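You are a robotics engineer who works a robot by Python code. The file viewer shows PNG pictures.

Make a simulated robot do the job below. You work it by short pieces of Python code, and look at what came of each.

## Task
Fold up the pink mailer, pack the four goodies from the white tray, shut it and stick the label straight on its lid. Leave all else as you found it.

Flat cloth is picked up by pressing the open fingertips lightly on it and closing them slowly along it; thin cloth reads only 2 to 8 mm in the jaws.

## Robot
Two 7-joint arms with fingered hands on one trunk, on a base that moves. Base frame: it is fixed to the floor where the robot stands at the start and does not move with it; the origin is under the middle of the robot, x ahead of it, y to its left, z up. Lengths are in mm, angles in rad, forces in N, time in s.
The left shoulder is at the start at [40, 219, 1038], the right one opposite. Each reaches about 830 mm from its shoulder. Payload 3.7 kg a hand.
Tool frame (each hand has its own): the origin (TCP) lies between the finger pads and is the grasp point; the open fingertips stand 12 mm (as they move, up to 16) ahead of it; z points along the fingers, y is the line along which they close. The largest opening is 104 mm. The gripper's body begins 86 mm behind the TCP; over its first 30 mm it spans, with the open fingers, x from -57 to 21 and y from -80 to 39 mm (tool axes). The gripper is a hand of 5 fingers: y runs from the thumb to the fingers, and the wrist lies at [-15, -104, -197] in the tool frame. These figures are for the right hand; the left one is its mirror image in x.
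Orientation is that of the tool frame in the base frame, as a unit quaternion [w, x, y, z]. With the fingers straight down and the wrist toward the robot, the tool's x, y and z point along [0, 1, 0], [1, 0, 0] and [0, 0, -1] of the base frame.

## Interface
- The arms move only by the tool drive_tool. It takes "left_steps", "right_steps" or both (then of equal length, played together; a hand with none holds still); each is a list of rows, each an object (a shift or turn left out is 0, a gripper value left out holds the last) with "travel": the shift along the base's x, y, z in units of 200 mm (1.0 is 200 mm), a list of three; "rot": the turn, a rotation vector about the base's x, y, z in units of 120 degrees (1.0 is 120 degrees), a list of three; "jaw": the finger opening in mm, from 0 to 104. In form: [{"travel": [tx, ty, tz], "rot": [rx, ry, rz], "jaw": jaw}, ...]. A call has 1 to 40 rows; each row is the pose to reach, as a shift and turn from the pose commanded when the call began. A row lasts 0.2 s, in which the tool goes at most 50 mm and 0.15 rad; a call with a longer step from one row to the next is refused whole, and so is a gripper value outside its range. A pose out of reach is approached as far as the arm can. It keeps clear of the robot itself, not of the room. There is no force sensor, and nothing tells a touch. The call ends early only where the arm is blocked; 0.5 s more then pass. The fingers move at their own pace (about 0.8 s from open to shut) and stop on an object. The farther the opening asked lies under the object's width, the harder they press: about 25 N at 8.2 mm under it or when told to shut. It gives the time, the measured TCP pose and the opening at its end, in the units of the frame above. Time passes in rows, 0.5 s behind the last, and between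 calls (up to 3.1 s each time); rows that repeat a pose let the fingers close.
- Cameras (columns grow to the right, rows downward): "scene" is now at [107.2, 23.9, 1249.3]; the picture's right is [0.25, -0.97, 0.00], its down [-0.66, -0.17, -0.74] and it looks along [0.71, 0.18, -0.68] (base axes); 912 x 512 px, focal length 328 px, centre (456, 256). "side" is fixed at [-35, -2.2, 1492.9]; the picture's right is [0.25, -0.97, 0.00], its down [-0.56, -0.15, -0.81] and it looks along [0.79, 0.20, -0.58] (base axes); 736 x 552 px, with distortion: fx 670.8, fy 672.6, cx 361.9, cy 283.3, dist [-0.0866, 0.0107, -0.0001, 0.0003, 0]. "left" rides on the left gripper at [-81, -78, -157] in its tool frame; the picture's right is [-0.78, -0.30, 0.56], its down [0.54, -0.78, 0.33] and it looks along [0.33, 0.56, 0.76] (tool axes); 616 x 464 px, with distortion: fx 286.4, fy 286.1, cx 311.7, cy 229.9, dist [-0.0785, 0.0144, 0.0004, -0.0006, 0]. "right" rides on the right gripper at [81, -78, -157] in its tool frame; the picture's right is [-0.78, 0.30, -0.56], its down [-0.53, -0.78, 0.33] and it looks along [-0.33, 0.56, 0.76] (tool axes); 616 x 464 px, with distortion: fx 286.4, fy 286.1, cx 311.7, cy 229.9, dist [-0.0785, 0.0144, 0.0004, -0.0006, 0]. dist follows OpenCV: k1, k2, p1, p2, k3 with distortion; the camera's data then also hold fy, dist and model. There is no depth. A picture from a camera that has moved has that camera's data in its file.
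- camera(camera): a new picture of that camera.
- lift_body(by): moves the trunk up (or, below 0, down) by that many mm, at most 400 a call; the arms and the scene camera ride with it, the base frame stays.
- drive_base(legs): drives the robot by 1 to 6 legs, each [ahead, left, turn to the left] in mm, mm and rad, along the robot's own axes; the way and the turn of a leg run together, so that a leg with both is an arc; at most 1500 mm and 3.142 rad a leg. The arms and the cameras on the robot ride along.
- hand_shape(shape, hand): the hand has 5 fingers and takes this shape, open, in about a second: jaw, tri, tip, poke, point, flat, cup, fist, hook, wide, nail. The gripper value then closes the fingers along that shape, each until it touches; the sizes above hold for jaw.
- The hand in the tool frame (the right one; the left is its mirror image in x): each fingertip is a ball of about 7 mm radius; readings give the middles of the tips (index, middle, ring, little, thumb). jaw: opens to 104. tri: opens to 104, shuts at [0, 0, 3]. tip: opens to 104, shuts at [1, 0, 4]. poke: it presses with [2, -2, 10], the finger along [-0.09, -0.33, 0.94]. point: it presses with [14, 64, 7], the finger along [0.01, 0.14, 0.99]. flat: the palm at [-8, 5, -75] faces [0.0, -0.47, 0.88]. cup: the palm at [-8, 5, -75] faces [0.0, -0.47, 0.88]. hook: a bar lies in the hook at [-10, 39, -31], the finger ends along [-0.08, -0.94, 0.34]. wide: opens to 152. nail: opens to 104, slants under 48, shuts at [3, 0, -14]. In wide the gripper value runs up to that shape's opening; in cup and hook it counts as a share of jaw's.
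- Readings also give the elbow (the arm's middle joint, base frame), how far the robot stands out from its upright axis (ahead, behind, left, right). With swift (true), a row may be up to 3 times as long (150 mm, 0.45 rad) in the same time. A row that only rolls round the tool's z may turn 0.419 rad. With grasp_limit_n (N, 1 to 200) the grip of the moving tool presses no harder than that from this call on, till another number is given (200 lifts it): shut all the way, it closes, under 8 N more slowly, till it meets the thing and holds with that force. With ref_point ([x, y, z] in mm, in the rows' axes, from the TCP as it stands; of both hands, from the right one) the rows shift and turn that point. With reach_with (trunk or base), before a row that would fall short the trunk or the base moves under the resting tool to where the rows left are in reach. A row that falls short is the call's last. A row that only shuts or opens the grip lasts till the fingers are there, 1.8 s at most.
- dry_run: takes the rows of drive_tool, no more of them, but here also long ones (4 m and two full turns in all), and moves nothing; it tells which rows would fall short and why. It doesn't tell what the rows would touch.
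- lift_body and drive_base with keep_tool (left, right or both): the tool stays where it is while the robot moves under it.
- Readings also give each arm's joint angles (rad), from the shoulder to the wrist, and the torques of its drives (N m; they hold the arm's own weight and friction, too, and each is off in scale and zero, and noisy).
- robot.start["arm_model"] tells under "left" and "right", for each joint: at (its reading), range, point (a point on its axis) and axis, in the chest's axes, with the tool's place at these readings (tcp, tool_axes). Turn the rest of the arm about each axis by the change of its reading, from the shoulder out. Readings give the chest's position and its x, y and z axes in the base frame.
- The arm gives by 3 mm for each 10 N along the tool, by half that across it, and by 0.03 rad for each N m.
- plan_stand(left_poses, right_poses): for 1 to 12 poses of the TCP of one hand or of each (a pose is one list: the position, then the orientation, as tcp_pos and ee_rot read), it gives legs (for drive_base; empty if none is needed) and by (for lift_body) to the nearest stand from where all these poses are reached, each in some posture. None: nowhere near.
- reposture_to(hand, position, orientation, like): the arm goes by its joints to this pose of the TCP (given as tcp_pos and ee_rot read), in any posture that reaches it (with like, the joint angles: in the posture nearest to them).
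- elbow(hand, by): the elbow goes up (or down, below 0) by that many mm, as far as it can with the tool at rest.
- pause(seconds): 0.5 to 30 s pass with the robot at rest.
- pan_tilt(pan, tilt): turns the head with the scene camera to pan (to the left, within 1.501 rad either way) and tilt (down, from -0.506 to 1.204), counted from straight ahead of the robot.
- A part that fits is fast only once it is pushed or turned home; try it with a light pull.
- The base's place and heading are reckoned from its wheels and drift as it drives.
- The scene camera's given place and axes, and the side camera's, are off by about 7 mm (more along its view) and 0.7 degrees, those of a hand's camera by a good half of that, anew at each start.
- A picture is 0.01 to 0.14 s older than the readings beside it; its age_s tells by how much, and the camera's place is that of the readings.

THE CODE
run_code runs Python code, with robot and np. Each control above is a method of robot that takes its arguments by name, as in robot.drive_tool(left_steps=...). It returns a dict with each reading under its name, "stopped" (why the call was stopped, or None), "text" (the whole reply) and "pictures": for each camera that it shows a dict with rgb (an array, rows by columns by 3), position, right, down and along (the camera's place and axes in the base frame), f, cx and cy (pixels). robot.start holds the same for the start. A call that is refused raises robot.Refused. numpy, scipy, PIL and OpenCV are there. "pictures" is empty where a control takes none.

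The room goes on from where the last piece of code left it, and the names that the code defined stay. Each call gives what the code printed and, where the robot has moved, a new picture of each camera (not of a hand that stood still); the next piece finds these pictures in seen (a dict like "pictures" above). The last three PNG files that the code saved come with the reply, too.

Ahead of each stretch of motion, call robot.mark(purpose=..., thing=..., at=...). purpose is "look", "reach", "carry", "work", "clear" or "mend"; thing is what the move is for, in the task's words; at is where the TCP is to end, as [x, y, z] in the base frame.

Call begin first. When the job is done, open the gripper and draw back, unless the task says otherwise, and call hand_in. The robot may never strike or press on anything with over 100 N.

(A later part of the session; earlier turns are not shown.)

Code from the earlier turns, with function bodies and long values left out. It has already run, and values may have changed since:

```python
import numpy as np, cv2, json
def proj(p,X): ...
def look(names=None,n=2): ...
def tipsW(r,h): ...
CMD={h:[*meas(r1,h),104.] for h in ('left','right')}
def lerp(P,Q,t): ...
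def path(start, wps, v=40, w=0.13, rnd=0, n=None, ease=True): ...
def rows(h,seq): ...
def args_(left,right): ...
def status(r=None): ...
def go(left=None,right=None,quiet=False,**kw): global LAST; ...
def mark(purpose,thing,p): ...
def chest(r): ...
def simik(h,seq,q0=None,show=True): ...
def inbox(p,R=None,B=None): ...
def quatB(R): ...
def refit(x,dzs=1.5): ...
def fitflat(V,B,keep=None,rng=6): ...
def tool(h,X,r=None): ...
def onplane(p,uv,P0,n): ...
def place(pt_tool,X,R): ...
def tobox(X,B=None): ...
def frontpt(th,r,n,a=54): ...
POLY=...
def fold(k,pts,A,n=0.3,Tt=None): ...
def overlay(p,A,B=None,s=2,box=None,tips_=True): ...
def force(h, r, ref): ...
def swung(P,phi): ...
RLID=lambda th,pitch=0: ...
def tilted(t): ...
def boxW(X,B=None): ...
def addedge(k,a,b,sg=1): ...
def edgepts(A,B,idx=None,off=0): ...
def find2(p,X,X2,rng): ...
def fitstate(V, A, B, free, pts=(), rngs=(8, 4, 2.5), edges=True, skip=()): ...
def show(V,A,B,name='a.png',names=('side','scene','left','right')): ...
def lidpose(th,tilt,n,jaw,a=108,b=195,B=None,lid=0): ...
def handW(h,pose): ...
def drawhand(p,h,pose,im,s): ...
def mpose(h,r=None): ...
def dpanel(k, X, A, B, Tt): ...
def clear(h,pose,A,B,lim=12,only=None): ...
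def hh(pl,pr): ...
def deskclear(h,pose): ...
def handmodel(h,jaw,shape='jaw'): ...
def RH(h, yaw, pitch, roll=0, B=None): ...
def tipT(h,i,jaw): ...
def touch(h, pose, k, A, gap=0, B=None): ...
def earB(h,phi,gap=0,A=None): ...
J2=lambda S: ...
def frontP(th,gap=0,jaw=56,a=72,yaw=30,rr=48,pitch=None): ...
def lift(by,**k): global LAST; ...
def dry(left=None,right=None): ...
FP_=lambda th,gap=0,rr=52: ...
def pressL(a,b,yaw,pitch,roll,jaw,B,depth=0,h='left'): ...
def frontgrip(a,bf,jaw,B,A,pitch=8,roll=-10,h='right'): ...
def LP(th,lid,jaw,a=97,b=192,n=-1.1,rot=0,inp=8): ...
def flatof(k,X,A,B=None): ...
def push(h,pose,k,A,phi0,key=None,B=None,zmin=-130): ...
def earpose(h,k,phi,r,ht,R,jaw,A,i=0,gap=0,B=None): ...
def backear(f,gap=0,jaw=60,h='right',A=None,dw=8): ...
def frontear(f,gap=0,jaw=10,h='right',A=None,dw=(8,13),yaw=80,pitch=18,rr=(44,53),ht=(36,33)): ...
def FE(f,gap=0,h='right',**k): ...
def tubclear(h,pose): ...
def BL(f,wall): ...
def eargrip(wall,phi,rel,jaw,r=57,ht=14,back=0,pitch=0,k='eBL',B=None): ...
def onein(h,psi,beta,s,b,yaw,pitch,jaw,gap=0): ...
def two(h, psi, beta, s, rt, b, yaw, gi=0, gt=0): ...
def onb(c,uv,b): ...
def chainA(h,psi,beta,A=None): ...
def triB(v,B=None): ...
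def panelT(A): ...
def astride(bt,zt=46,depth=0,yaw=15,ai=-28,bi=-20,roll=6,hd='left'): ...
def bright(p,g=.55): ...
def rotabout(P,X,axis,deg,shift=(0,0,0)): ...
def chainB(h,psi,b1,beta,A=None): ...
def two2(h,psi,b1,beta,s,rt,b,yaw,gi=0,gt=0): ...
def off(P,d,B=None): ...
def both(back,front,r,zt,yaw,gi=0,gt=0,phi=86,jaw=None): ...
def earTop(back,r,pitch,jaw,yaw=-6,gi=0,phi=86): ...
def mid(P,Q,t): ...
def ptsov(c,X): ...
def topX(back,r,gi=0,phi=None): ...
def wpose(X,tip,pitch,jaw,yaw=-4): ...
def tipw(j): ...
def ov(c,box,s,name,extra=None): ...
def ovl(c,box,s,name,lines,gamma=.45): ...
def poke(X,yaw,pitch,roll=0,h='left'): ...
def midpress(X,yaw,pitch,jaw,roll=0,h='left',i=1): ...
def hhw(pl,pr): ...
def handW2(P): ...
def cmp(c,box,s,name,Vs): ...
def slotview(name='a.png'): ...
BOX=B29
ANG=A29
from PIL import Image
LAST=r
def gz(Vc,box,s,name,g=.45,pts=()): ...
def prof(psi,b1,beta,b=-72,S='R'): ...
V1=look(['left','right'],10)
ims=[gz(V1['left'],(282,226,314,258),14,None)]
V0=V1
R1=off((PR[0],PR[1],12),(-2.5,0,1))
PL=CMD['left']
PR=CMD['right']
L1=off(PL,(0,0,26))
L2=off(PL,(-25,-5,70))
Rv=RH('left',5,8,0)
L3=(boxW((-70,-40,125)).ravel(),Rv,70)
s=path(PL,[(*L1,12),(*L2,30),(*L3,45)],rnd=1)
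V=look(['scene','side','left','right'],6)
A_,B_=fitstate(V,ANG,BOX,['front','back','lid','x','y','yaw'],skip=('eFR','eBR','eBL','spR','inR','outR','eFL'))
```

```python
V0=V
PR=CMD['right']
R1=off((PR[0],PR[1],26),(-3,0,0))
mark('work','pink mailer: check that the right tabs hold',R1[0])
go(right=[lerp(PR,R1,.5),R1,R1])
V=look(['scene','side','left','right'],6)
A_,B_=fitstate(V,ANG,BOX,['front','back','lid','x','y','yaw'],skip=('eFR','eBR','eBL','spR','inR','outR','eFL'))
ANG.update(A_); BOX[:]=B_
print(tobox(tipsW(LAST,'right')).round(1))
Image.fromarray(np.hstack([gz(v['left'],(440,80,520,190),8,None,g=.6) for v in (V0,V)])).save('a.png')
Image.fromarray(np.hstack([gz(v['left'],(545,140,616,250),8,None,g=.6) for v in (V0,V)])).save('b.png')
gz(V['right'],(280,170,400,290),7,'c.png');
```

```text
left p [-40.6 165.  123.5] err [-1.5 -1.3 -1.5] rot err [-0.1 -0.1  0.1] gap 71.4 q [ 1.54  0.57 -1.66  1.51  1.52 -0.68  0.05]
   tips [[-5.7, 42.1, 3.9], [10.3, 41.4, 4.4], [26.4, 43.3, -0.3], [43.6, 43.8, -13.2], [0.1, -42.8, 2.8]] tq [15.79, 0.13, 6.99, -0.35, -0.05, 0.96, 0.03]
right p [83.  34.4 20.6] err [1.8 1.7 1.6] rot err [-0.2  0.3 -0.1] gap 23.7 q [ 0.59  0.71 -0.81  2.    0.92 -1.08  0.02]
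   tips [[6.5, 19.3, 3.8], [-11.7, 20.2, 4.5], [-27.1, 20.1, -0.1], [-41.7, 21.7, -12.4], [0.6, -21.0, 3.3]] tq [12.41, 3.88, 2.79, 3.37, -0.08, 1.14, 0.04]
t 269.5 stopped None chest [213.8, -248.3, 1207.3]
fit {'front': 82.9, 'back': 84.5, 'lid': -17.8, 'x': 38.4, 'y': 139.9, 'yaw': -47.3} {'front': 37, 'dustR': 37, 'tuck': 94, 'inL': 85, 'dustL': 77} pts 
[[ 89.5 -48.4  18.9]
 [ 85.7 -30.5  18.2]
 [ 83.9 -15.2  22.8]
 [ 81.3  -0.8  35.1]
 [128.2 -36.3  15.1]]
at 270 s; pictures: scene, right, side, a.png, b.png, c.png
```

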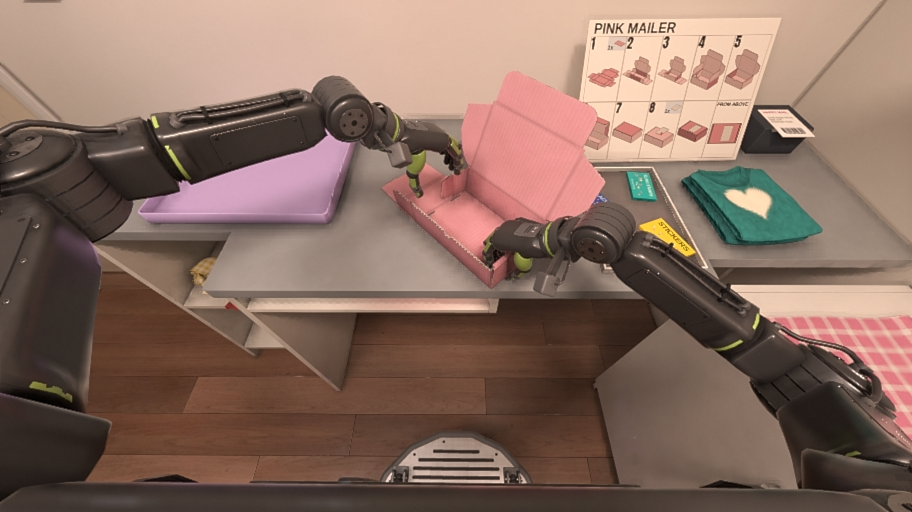

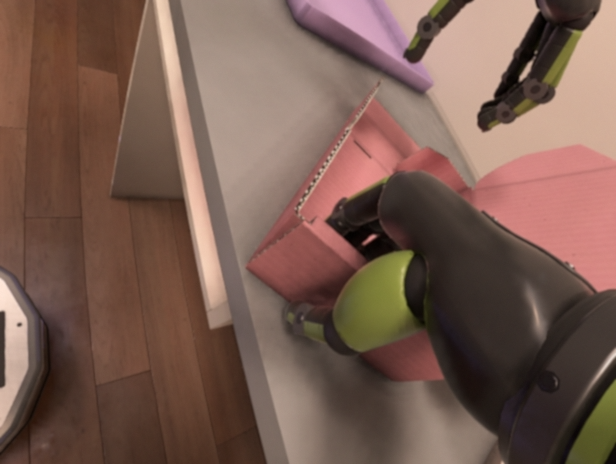

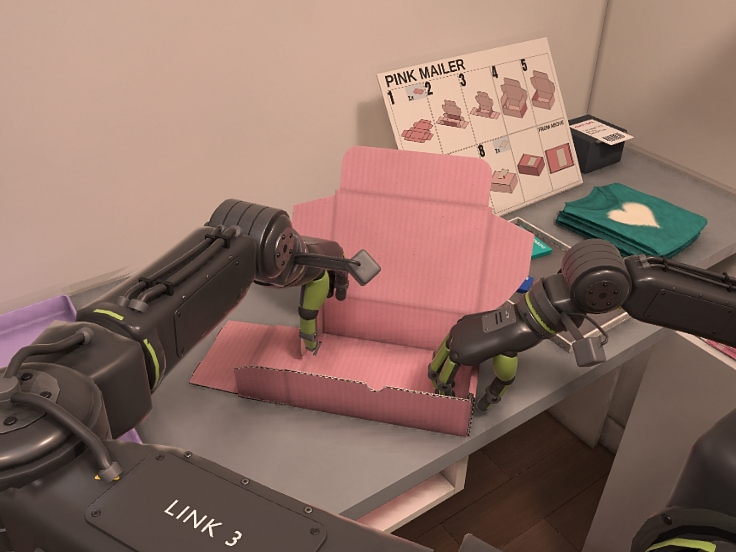

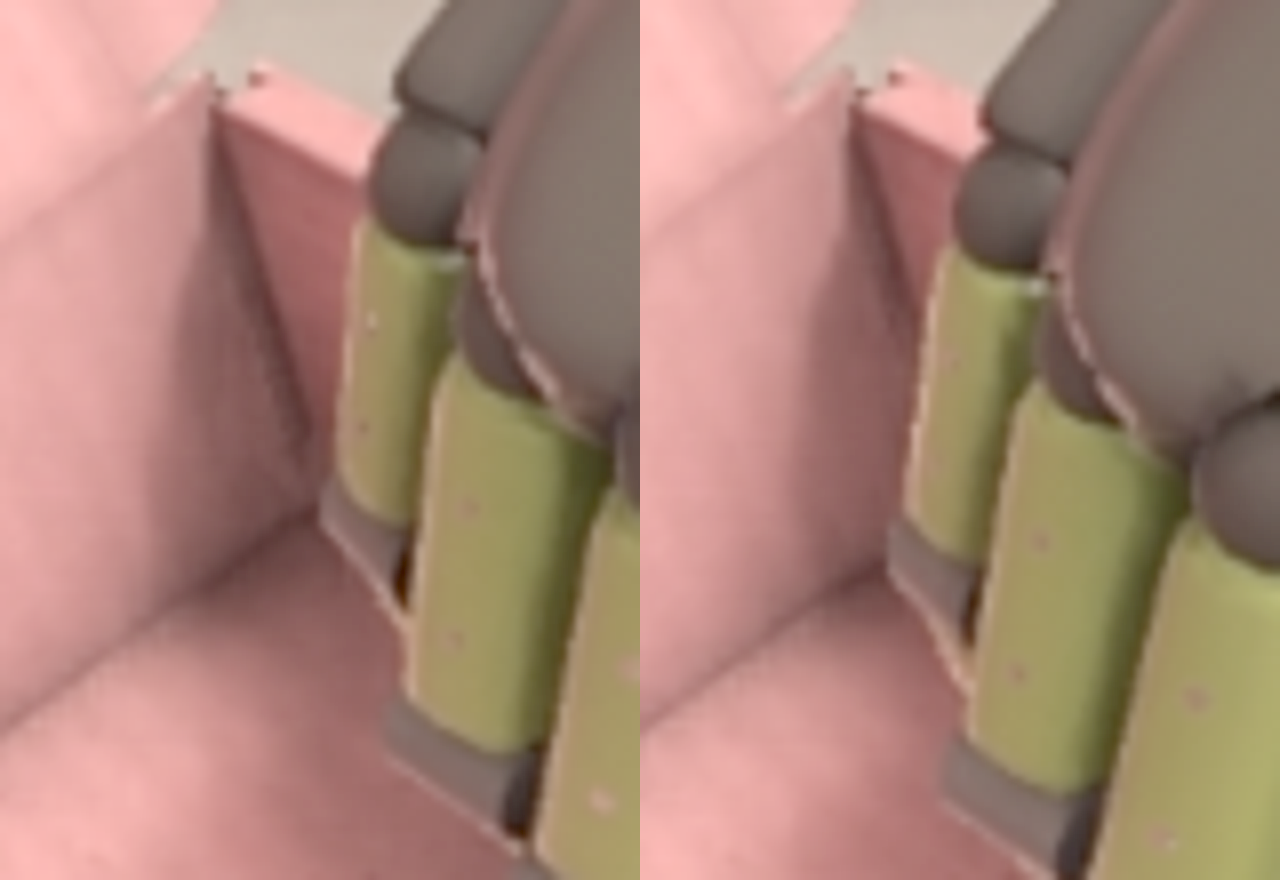

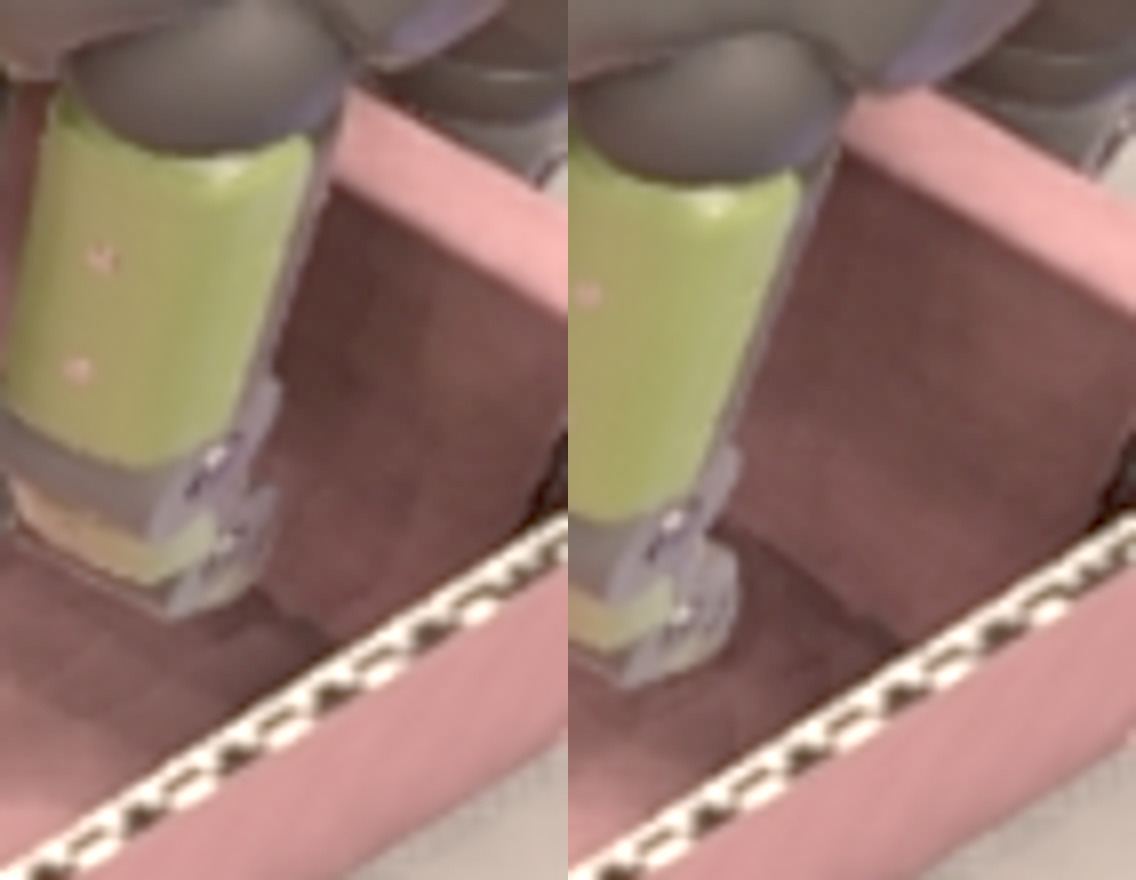

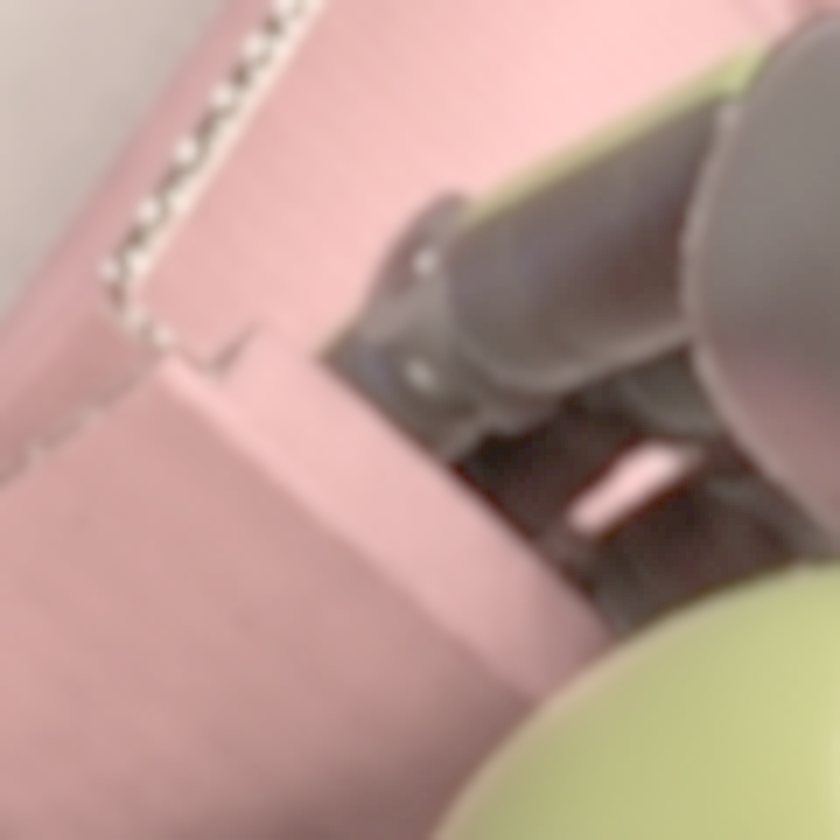

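```python
V=look(['left','right'],12)
def tabs(psi,b1,beta,S='R',sb=-1):
    sa=1 if S=='R' else -1
    A=chainB('right' if S=='R' else 'left',psi,b1,beta)
    return np.vstack([fold('in'+S,(sa*u,sb*b),A,n=-2.2) for u,b in ((189.7,72),(256.5,68),(256.5,52),(259.5,51),(259.5,27),(256.5,26),(256.5,0))])
sl=np.array([(107.8,-24,0),(107.8,-54,0),(111.3,-54,0),(111.3,-24,0),(107.8,-24,0)])*1.005
bx=(556,190,600,230)
Image.fromarray(np.hstack([gz(V['left'],bx,14,None,g=.8),gz(V['left'],bx,14,None,g=.8,pts=[(sl,(0,255,0)),(tabs(90,70,180),(0,255,255))])])).save('a.png')
ims=[]
for b1,col in ((90,(0,255,0)),(75,(255,255,0)),(60,(0,255,255))):
    ims.append(gz(V['right'],(295,208,335,248),11,None,g=1.2,pts=[(X,col) for X in prof(90,b1,181)]))
Image.fromarray(np.hstack(ims)).save('c.png')
im=V['left']['rgb'][195:228,556:598].astype(float).sum(2)
im=cv2.resize(im,None,fx=22,fy=22,interpolation=cv2.INTER_CUBIC); im=np.clip((im-40)/110,0,1)*255
Image.fromarray(im.astype(np.uint8)).save('b.png')
```

```text
at 270 s; pictures: a.png, c.png, b.png
```

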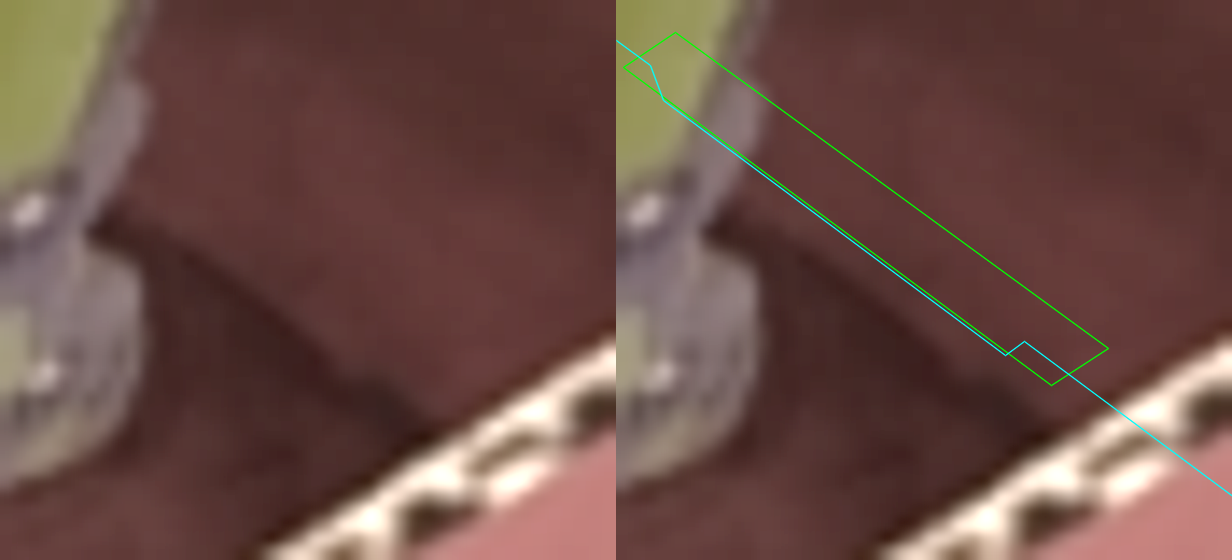

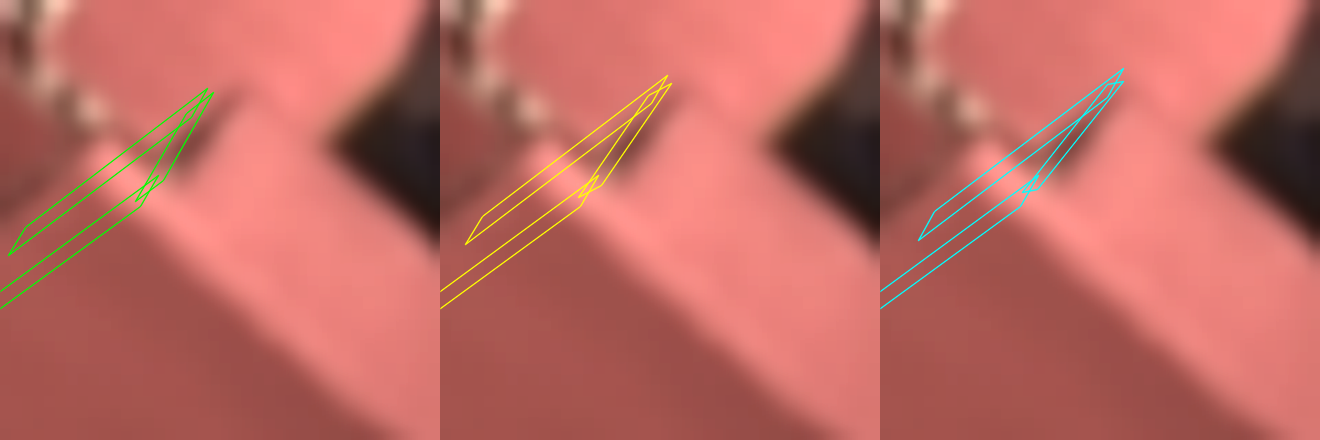

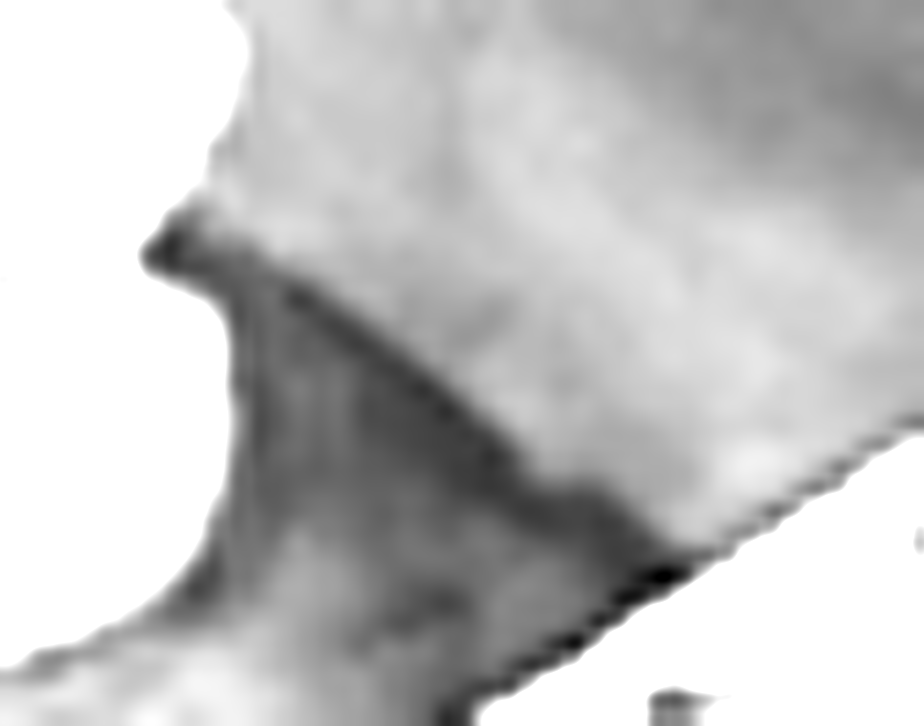

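```python
PR=CMD['right']
T=midpress((107.5,-12,82),90,12,30,h='right')
print([tobox(T[0]+T[1]@tipT('right',i,30)).round(1).ravel() for i in range(5)])
U=off((PR[0],PR[1],30),(0,0,62)); U2=off(T,(-6,0,12))
s=path(PR,[(*U,35),(*U2,25),(*T,15)],rnd=1)
A={**ANG,'outR':90,'inR':180,'dR':-20}
print([clear('right',p,A,BOX,5) for p in s]); dry(right=s)
mark('reach','pink mailer: top of the right wall',T[0])
go(right=s,grasp_limit_n=200)
V=look(['scene','side','left','right'],10)
A_,B_=fitstate(V,ANG,BOX,['front','back','lid','x','y','yaw'],skip=('eFR','eBR','eBL','spR','inR','outR','eFL'))
ANG.update(A_); BOX[:]=B_
print(tobox(tipsW(LAST,'right')).round(1))
sl2=sl*[1,-1,1]
bx=(465,125,605,235)
gz(V['left'],bx,9,'a.png',g=.6);
gz(V['left'],bx,9,'b.png',g=.6,pts=[(sl,(0,255,0)),(sl2,(0,255,0))]);
```

```text
[array([107.5, -29. ,  82. ]), array([107.5, -12. ,  82. ]), array([108.3,   4. ,  85.9]), array([108.9,  20. ,  98.1]), array([150.7, -23. ,  73.8])]
[{'outR': (4.3, (0, -21, 3))}, {}, {}, {}, {'spR': (4.8, (-11, 23, 4)), 'inR': (4.6, (6, 23, 4))}]
5 rows: every row is in reach
left p [-40.5 165.2 123.4] err [-1.5 -1.2 -1.6] rot err [-0.1 -0.1  0.1] gap 71.4 q [ 1.54  0.57 -1.66  1.51  1.52 -0.68  0.05]
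   tips [[-5.7, 42.1, 3.9], [10.3, 41.4, 4.4], [26.4, 43.3, -0.3], [43.6, 43.8, -13.2], [0.1, -42.8, 2.8]] tq [15.42, -0.51, 6.73, -0.66, -0.14, 0.94, 0.04]
right p [111.2  31.   83.7] err [1.5 2.1 2.4] rot err [ 0.   0.3 -0.3] gap 27.7 q [ 0.56  0.82 -0.67  2.18  0.87 -1.09  0.23]
   tips [[6.1, 21.5, 4.6], [-11.0, 21.5, 3.7], [-26.4, 23.1, 0.7], [-42.1, 23.7, -12.3], [-0.2, -23.3, 2.8]] tq [12.21, 4.27, 2.69, 2.9, -0.24, 1.07, 0.01]
t 270.9 stopped None chest [213.8, -248.5, 1207.3]
fit {'front': 82.9, 'back': 85.2, 'lid': -18.4, 'x': 39.0, 'y': 140.1, 'yaw': -47.1} {'dustR': 36, 'tuck': 117, 'inL': 97, 'dustL': 79} pts 
[[107.  -27.4  83.8]
 [107.3 -10.3  84.6]
 [106.5   5.1  87.8]
 [108.8  20.8 100.6]
 [151.2 -21.5  76. ]]
at 271 s; pictures: scene, right, side, a.png, b.png
```

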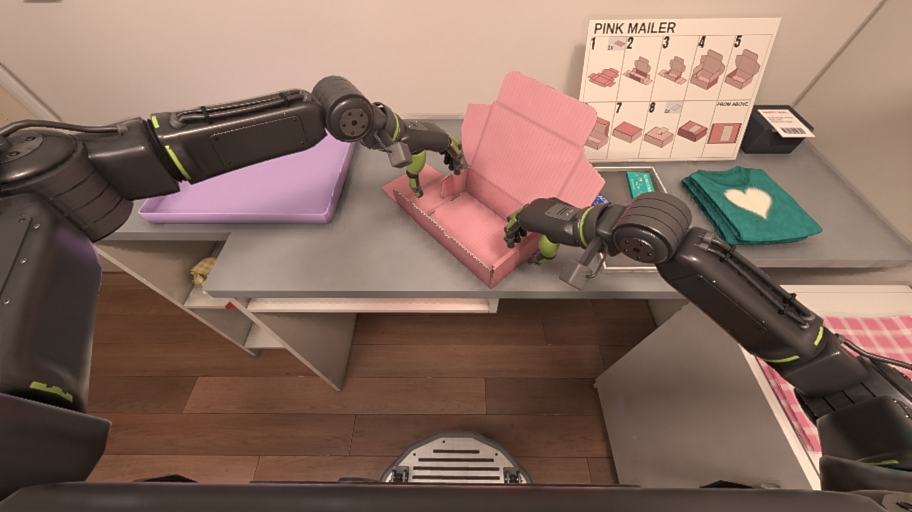

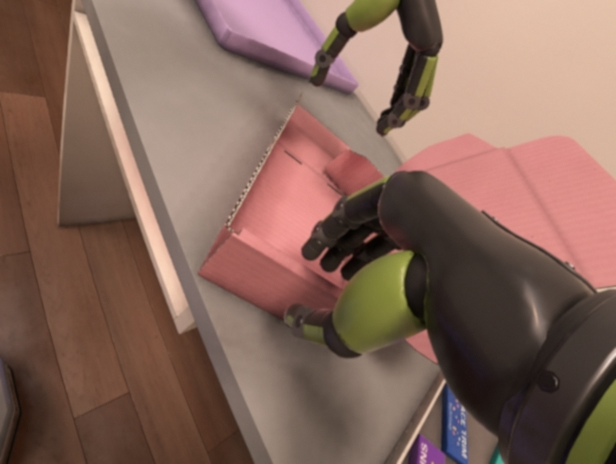

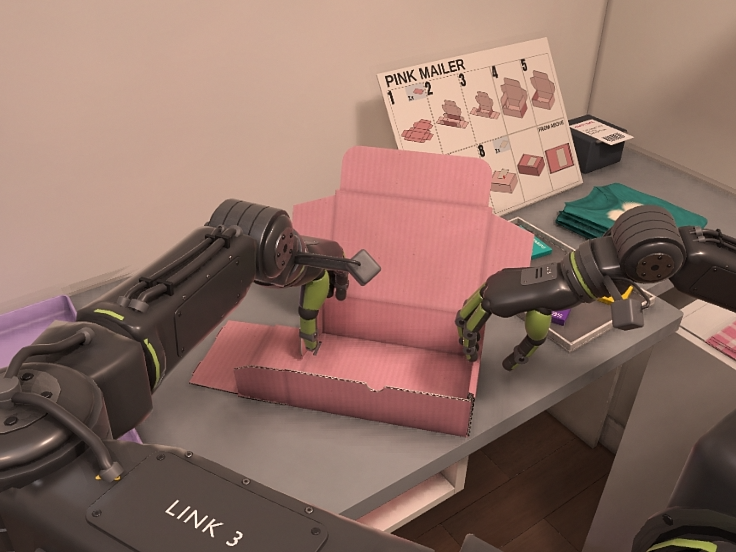

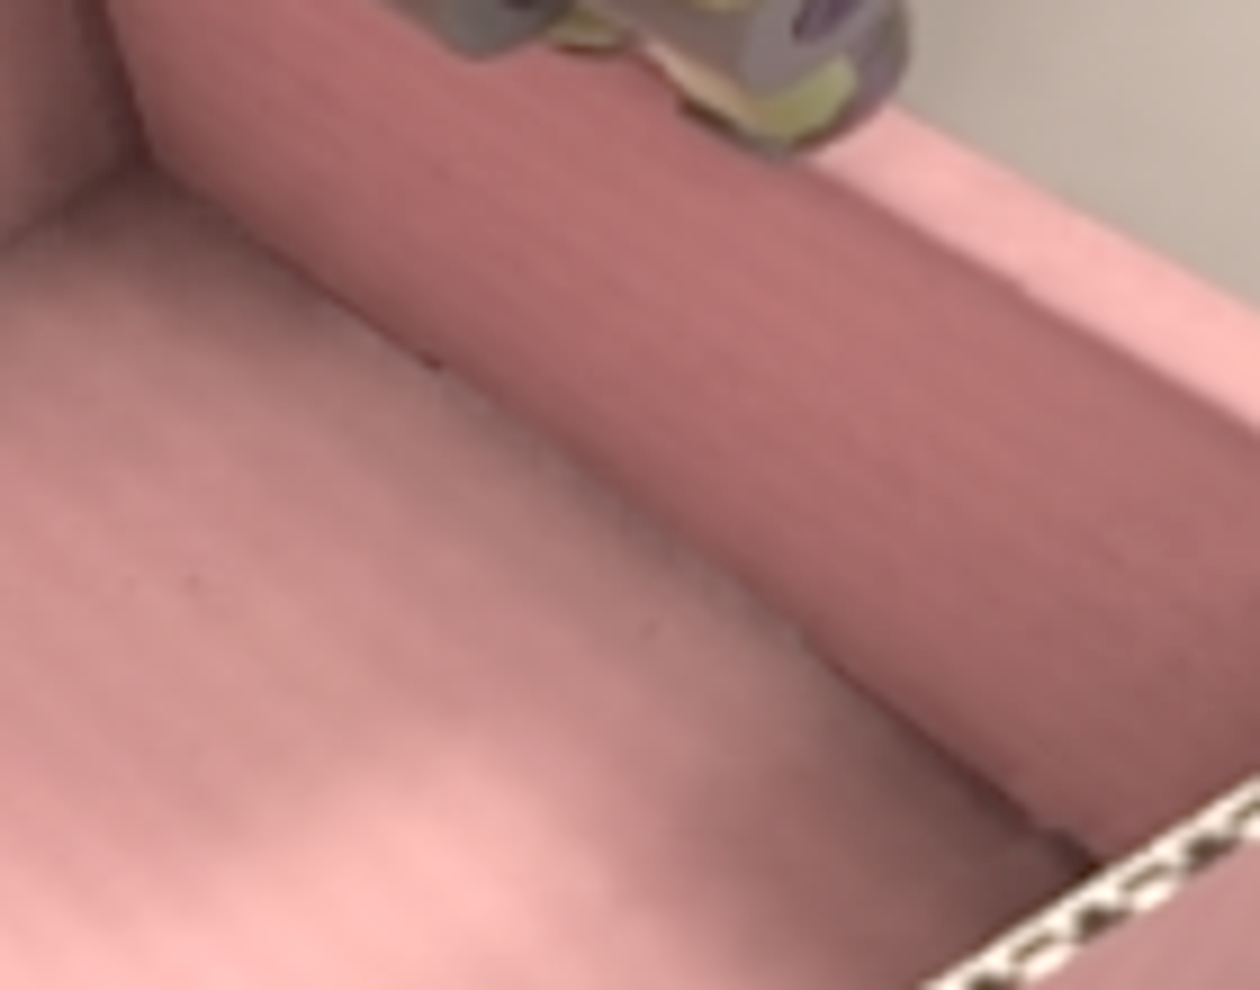

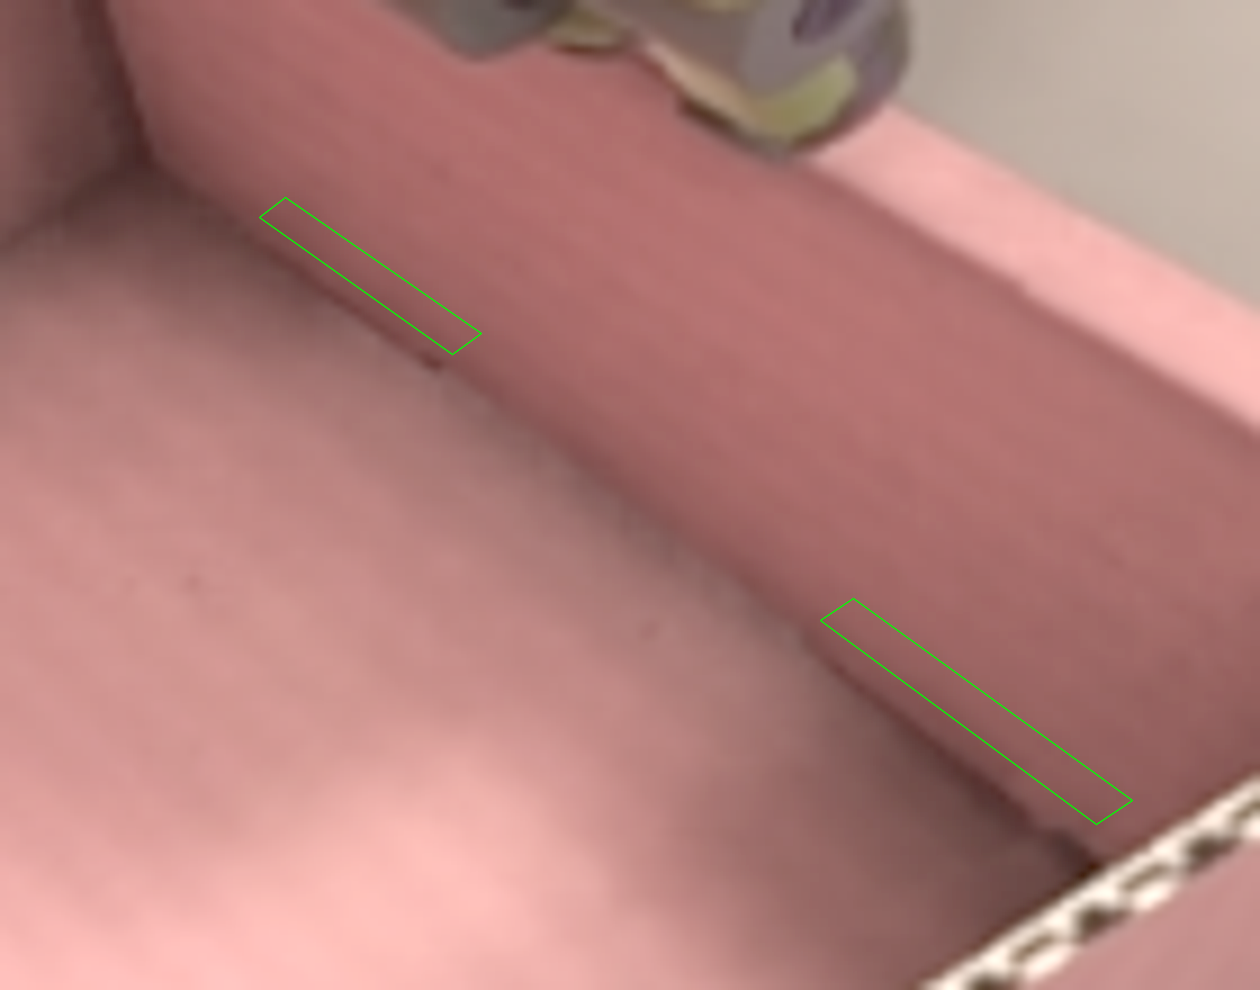

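```python
V0=V
PR=CMD['right']
T1=off(PR,(2,0,-5)); T2=off(PR,(2,0,-18))
mark('work','pink mailer: press right wall top home',T2[0])
go(right=[T1,lerp(T1,T2,.4),lerp(T1,T2,.8),T2])
V=look(['scene','side','left','right'],10)
A_,B_=fitstate(V,ANG,BOX,['front','back','lid','x','y','yaw'],skip=('eFR','eBR','eBL','spR','inR','outR','eFL'))
ANG.update(A_); BOX[:]=B_
print(tobox(tipsW(LAST,'right')).round(1))
gz(V['left'],bx,9,'a.png',g=.6);
```

```text
left p [-40.3 165.  124.7] err [-1.2 -1.4 -0.3] rot err [ 0.1 -0.1  0.1] gap 71.4 q [ 1.54  0.56 -1.66  1.5   1.52 -0.68  0.05]
   tips [[-5.7, 42.1, 3.9], [10.3, 41.4, 4.4], [26.4, 43.3, -0.3], [43.6, 43.8, -13.2], [0.1, -42.8, 2.8]] tq [15.36, -0.78, 6.95, -1.22, 0.06, 0.88, -0.02]
right p [111.8  30.   73.7] err [ 0.7  2.5 10.4] rot err [1.  0.7 0.2] gap 28.9 q [ 0.52  0.83 -0.68  2.17  0.85 -1.04  0.21]
   tips [[6.1, 21.5, 4.6], [-11.6, 22.5, 2.8], [-26.4, 23.1, 0.7], [-42.1, 23.7, -12.3], [-0.2, -23.3, 2.8]] tq [4.28, 7.3, -0.11, -0.02, -0.1, -1.04, -0.12]
t 272.0 stopped None chest [212.1, -249.7, 1207.5]
fit {'front': 82.9, 'back': 83.9, 'lid': -17.0, 'x': 38.2, 'y': 139.5, 'yaw': -47.4} {'dustR': 37, 'tuck': 115, 'inL': 97, 'dustL': 77} pts 
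[[108.5 -26.3  74.1]
 [107.8  -8.6  76.1]
 [107.7   6.2  78.3]
 [110.   21.9  91.2]
 [152.5 -19.8  65.6]]
at 272 s; pictures: scene, right, side, a.png
```

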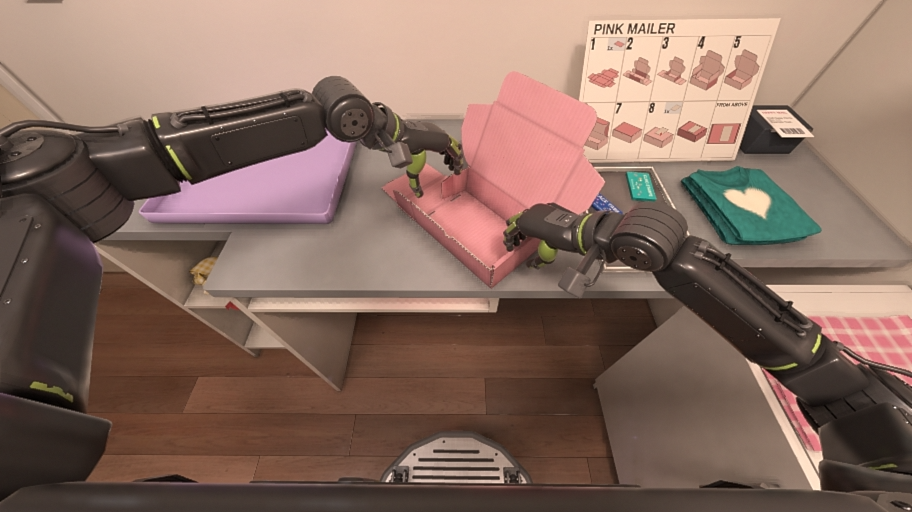

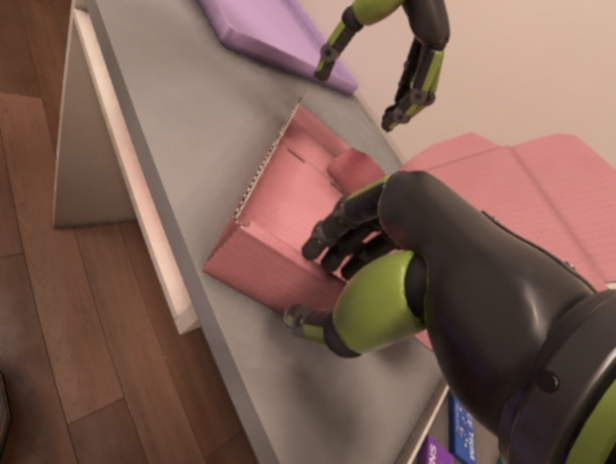

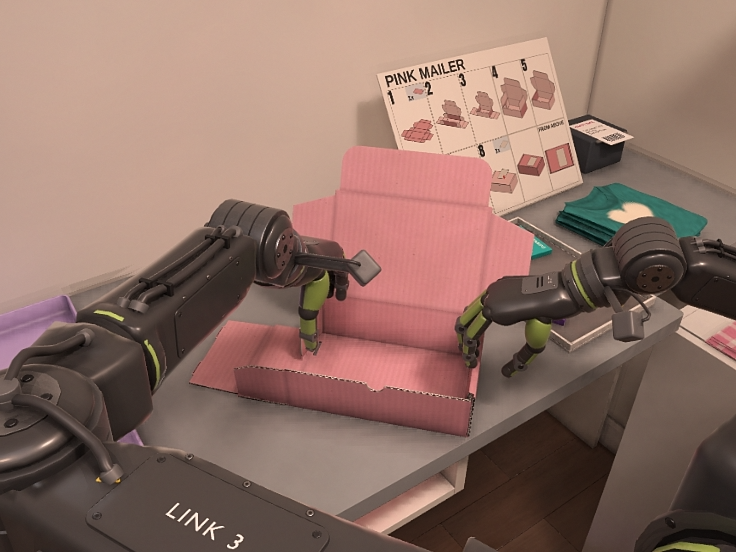

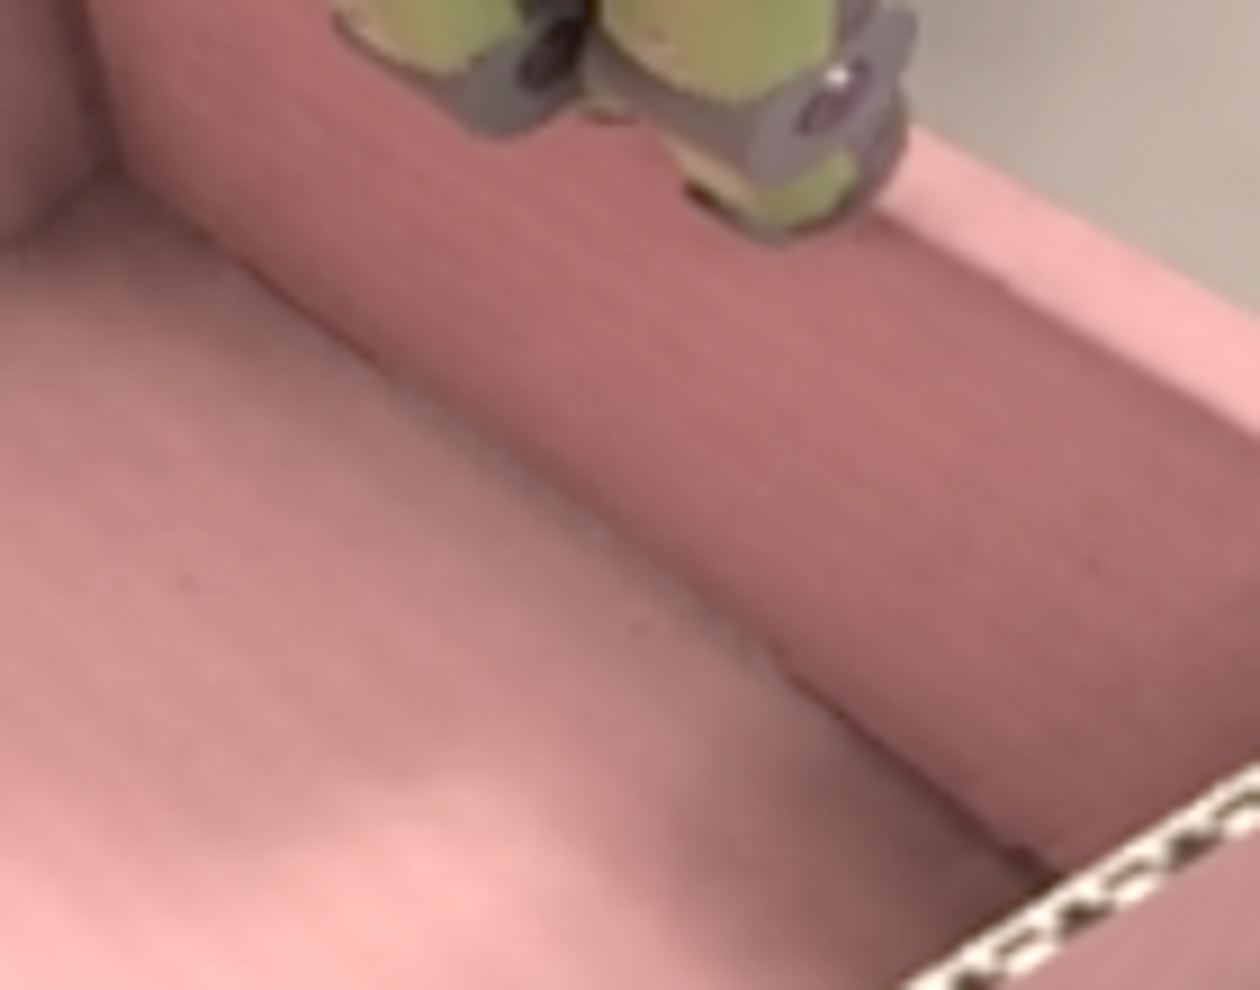

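```python
V=look(['left','right','side','scene'],12)
ims=[]
c0=proj(V['right'],boxW((112,-72,68)))[0].astype(int); b_=(c0[0]-14,c0[1]-14,c0[0]+14,c0[1]+14)
ims.append(gz(V['right'],b_,15,None,g=1.2))
for b1,col in ((90,(0,255,0)),(65,(0,255,255))):
    ims.append(gz(V['right'],b_,15,None,g=1.2,pts=[(X,col) for X in prof(90,b1,181)]))
r1=np.hstack(ims); ims=[]
c0=proj(V['left'],boxW((112,72,68)))[0].astype(int); b_=(c0[0]-14,c0[1]-14,c0[0]+14,c0[1]+14)
ims.append(gz(V['left'],b_,15,None,g=1.))
for b1,col in ((90,(0,255,0)),(65,(0,255,255))):
    ims.append(gz(V['left'],b_,15,None,g=1.,pts=[(X,col) for X in prof(90,b1,181,b=72)]))
r2=np.hstack(ims); ims=[]
c0=proj(V['side'],boxW((112,-72,68)))[0].astype(int); b_=(c0[0]-14,c0[1]-14,c0[0]+14,c0[1]+14)
ims.append(gz(V['side'],b_,15,None,g=1.))
for b1,col in ((90,(0,255,0)),(65,(0,255,255))):
    ims.append(gz(V['side'],b_,15,None,g=1.,pts=[(X,col) for X in prof(90,b1,181)]))
Image.fromarray(np.vstack([r1,r2,np.hstack(ims)])).save('a.png')
```

```text
at 272 s; pictures: a.png
```

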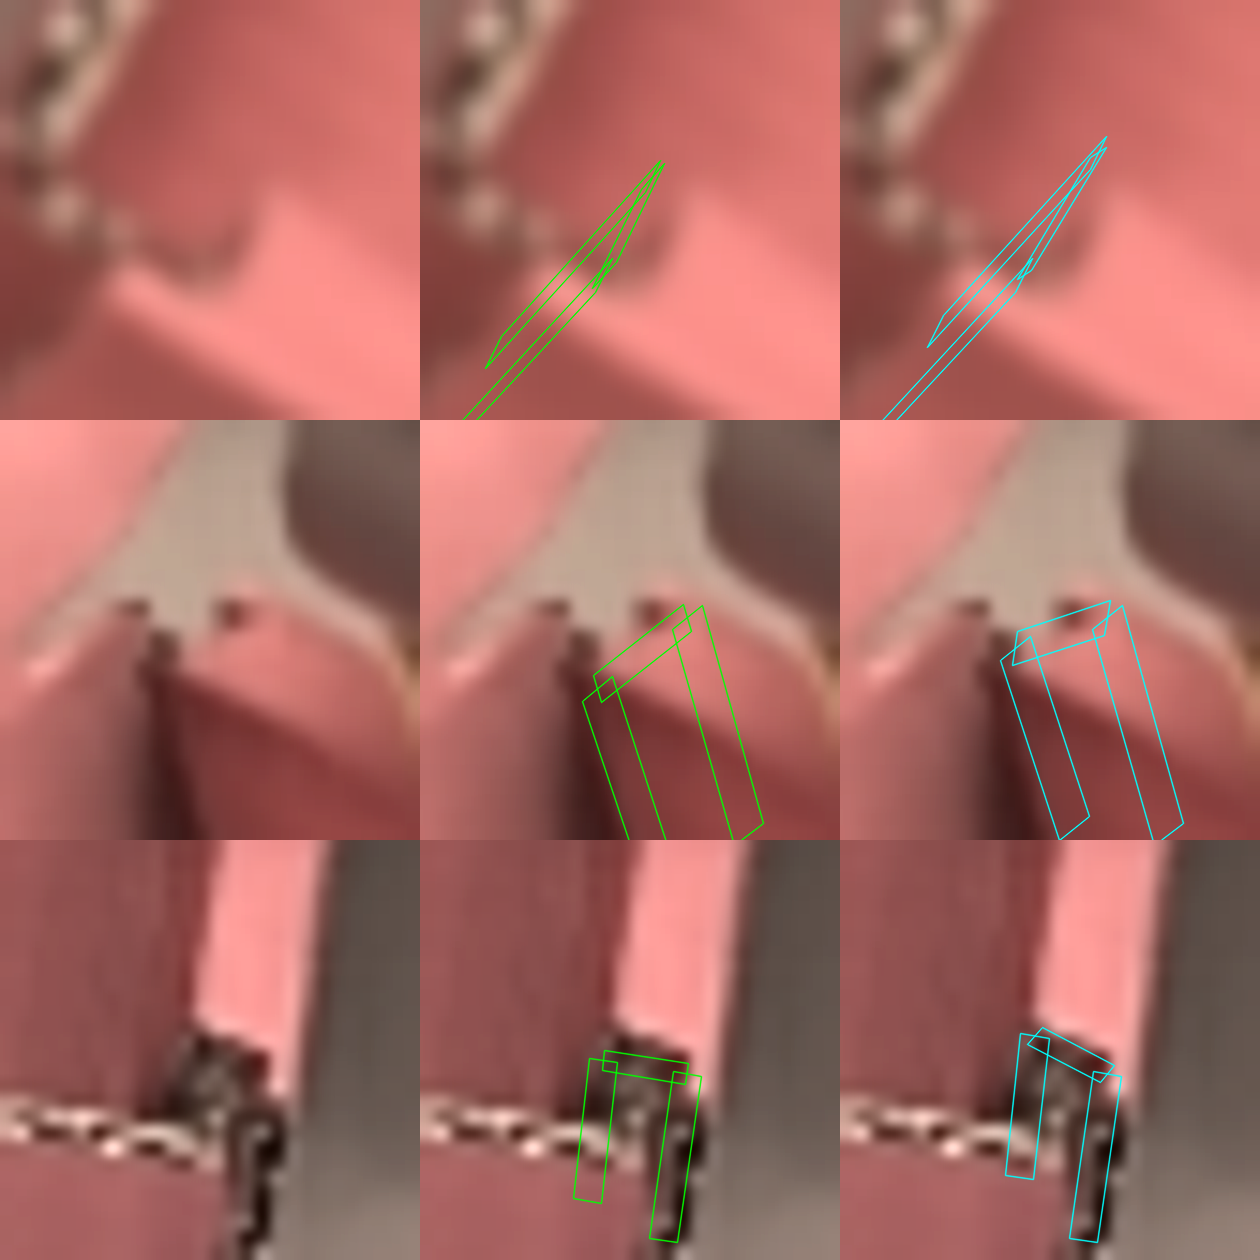

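```python
print(POLY['eBL'])
def outline(k,A,n=-1.1):
    P_=np.array(POLY[k]+[POLY[k][0]],float); return fold(k,P_,A,n=n)
ims=[]
for c in ('left','right','scene'):
    c0=proj(V[c],boxW((-118,45,35)))[0].astype(int); b_=(c0[0]-45,c0[1]-45,c0[0]+45,c0[1]+45)
    ims.append(gz(V[c],b_,5,None,g=.8,pts=[(outline('eBL',{**ANG,'eBL':80}),(0,255,0))]))
Image.fromarray(np.hstack(ims)).save('a.png')
```

```text
[(-112.5, 77.5), (-179, 77.5), (-182, 80), (-182, 124), (-158, 137), (-112.5, 139)]
at 272 s; pictures: a.png
```

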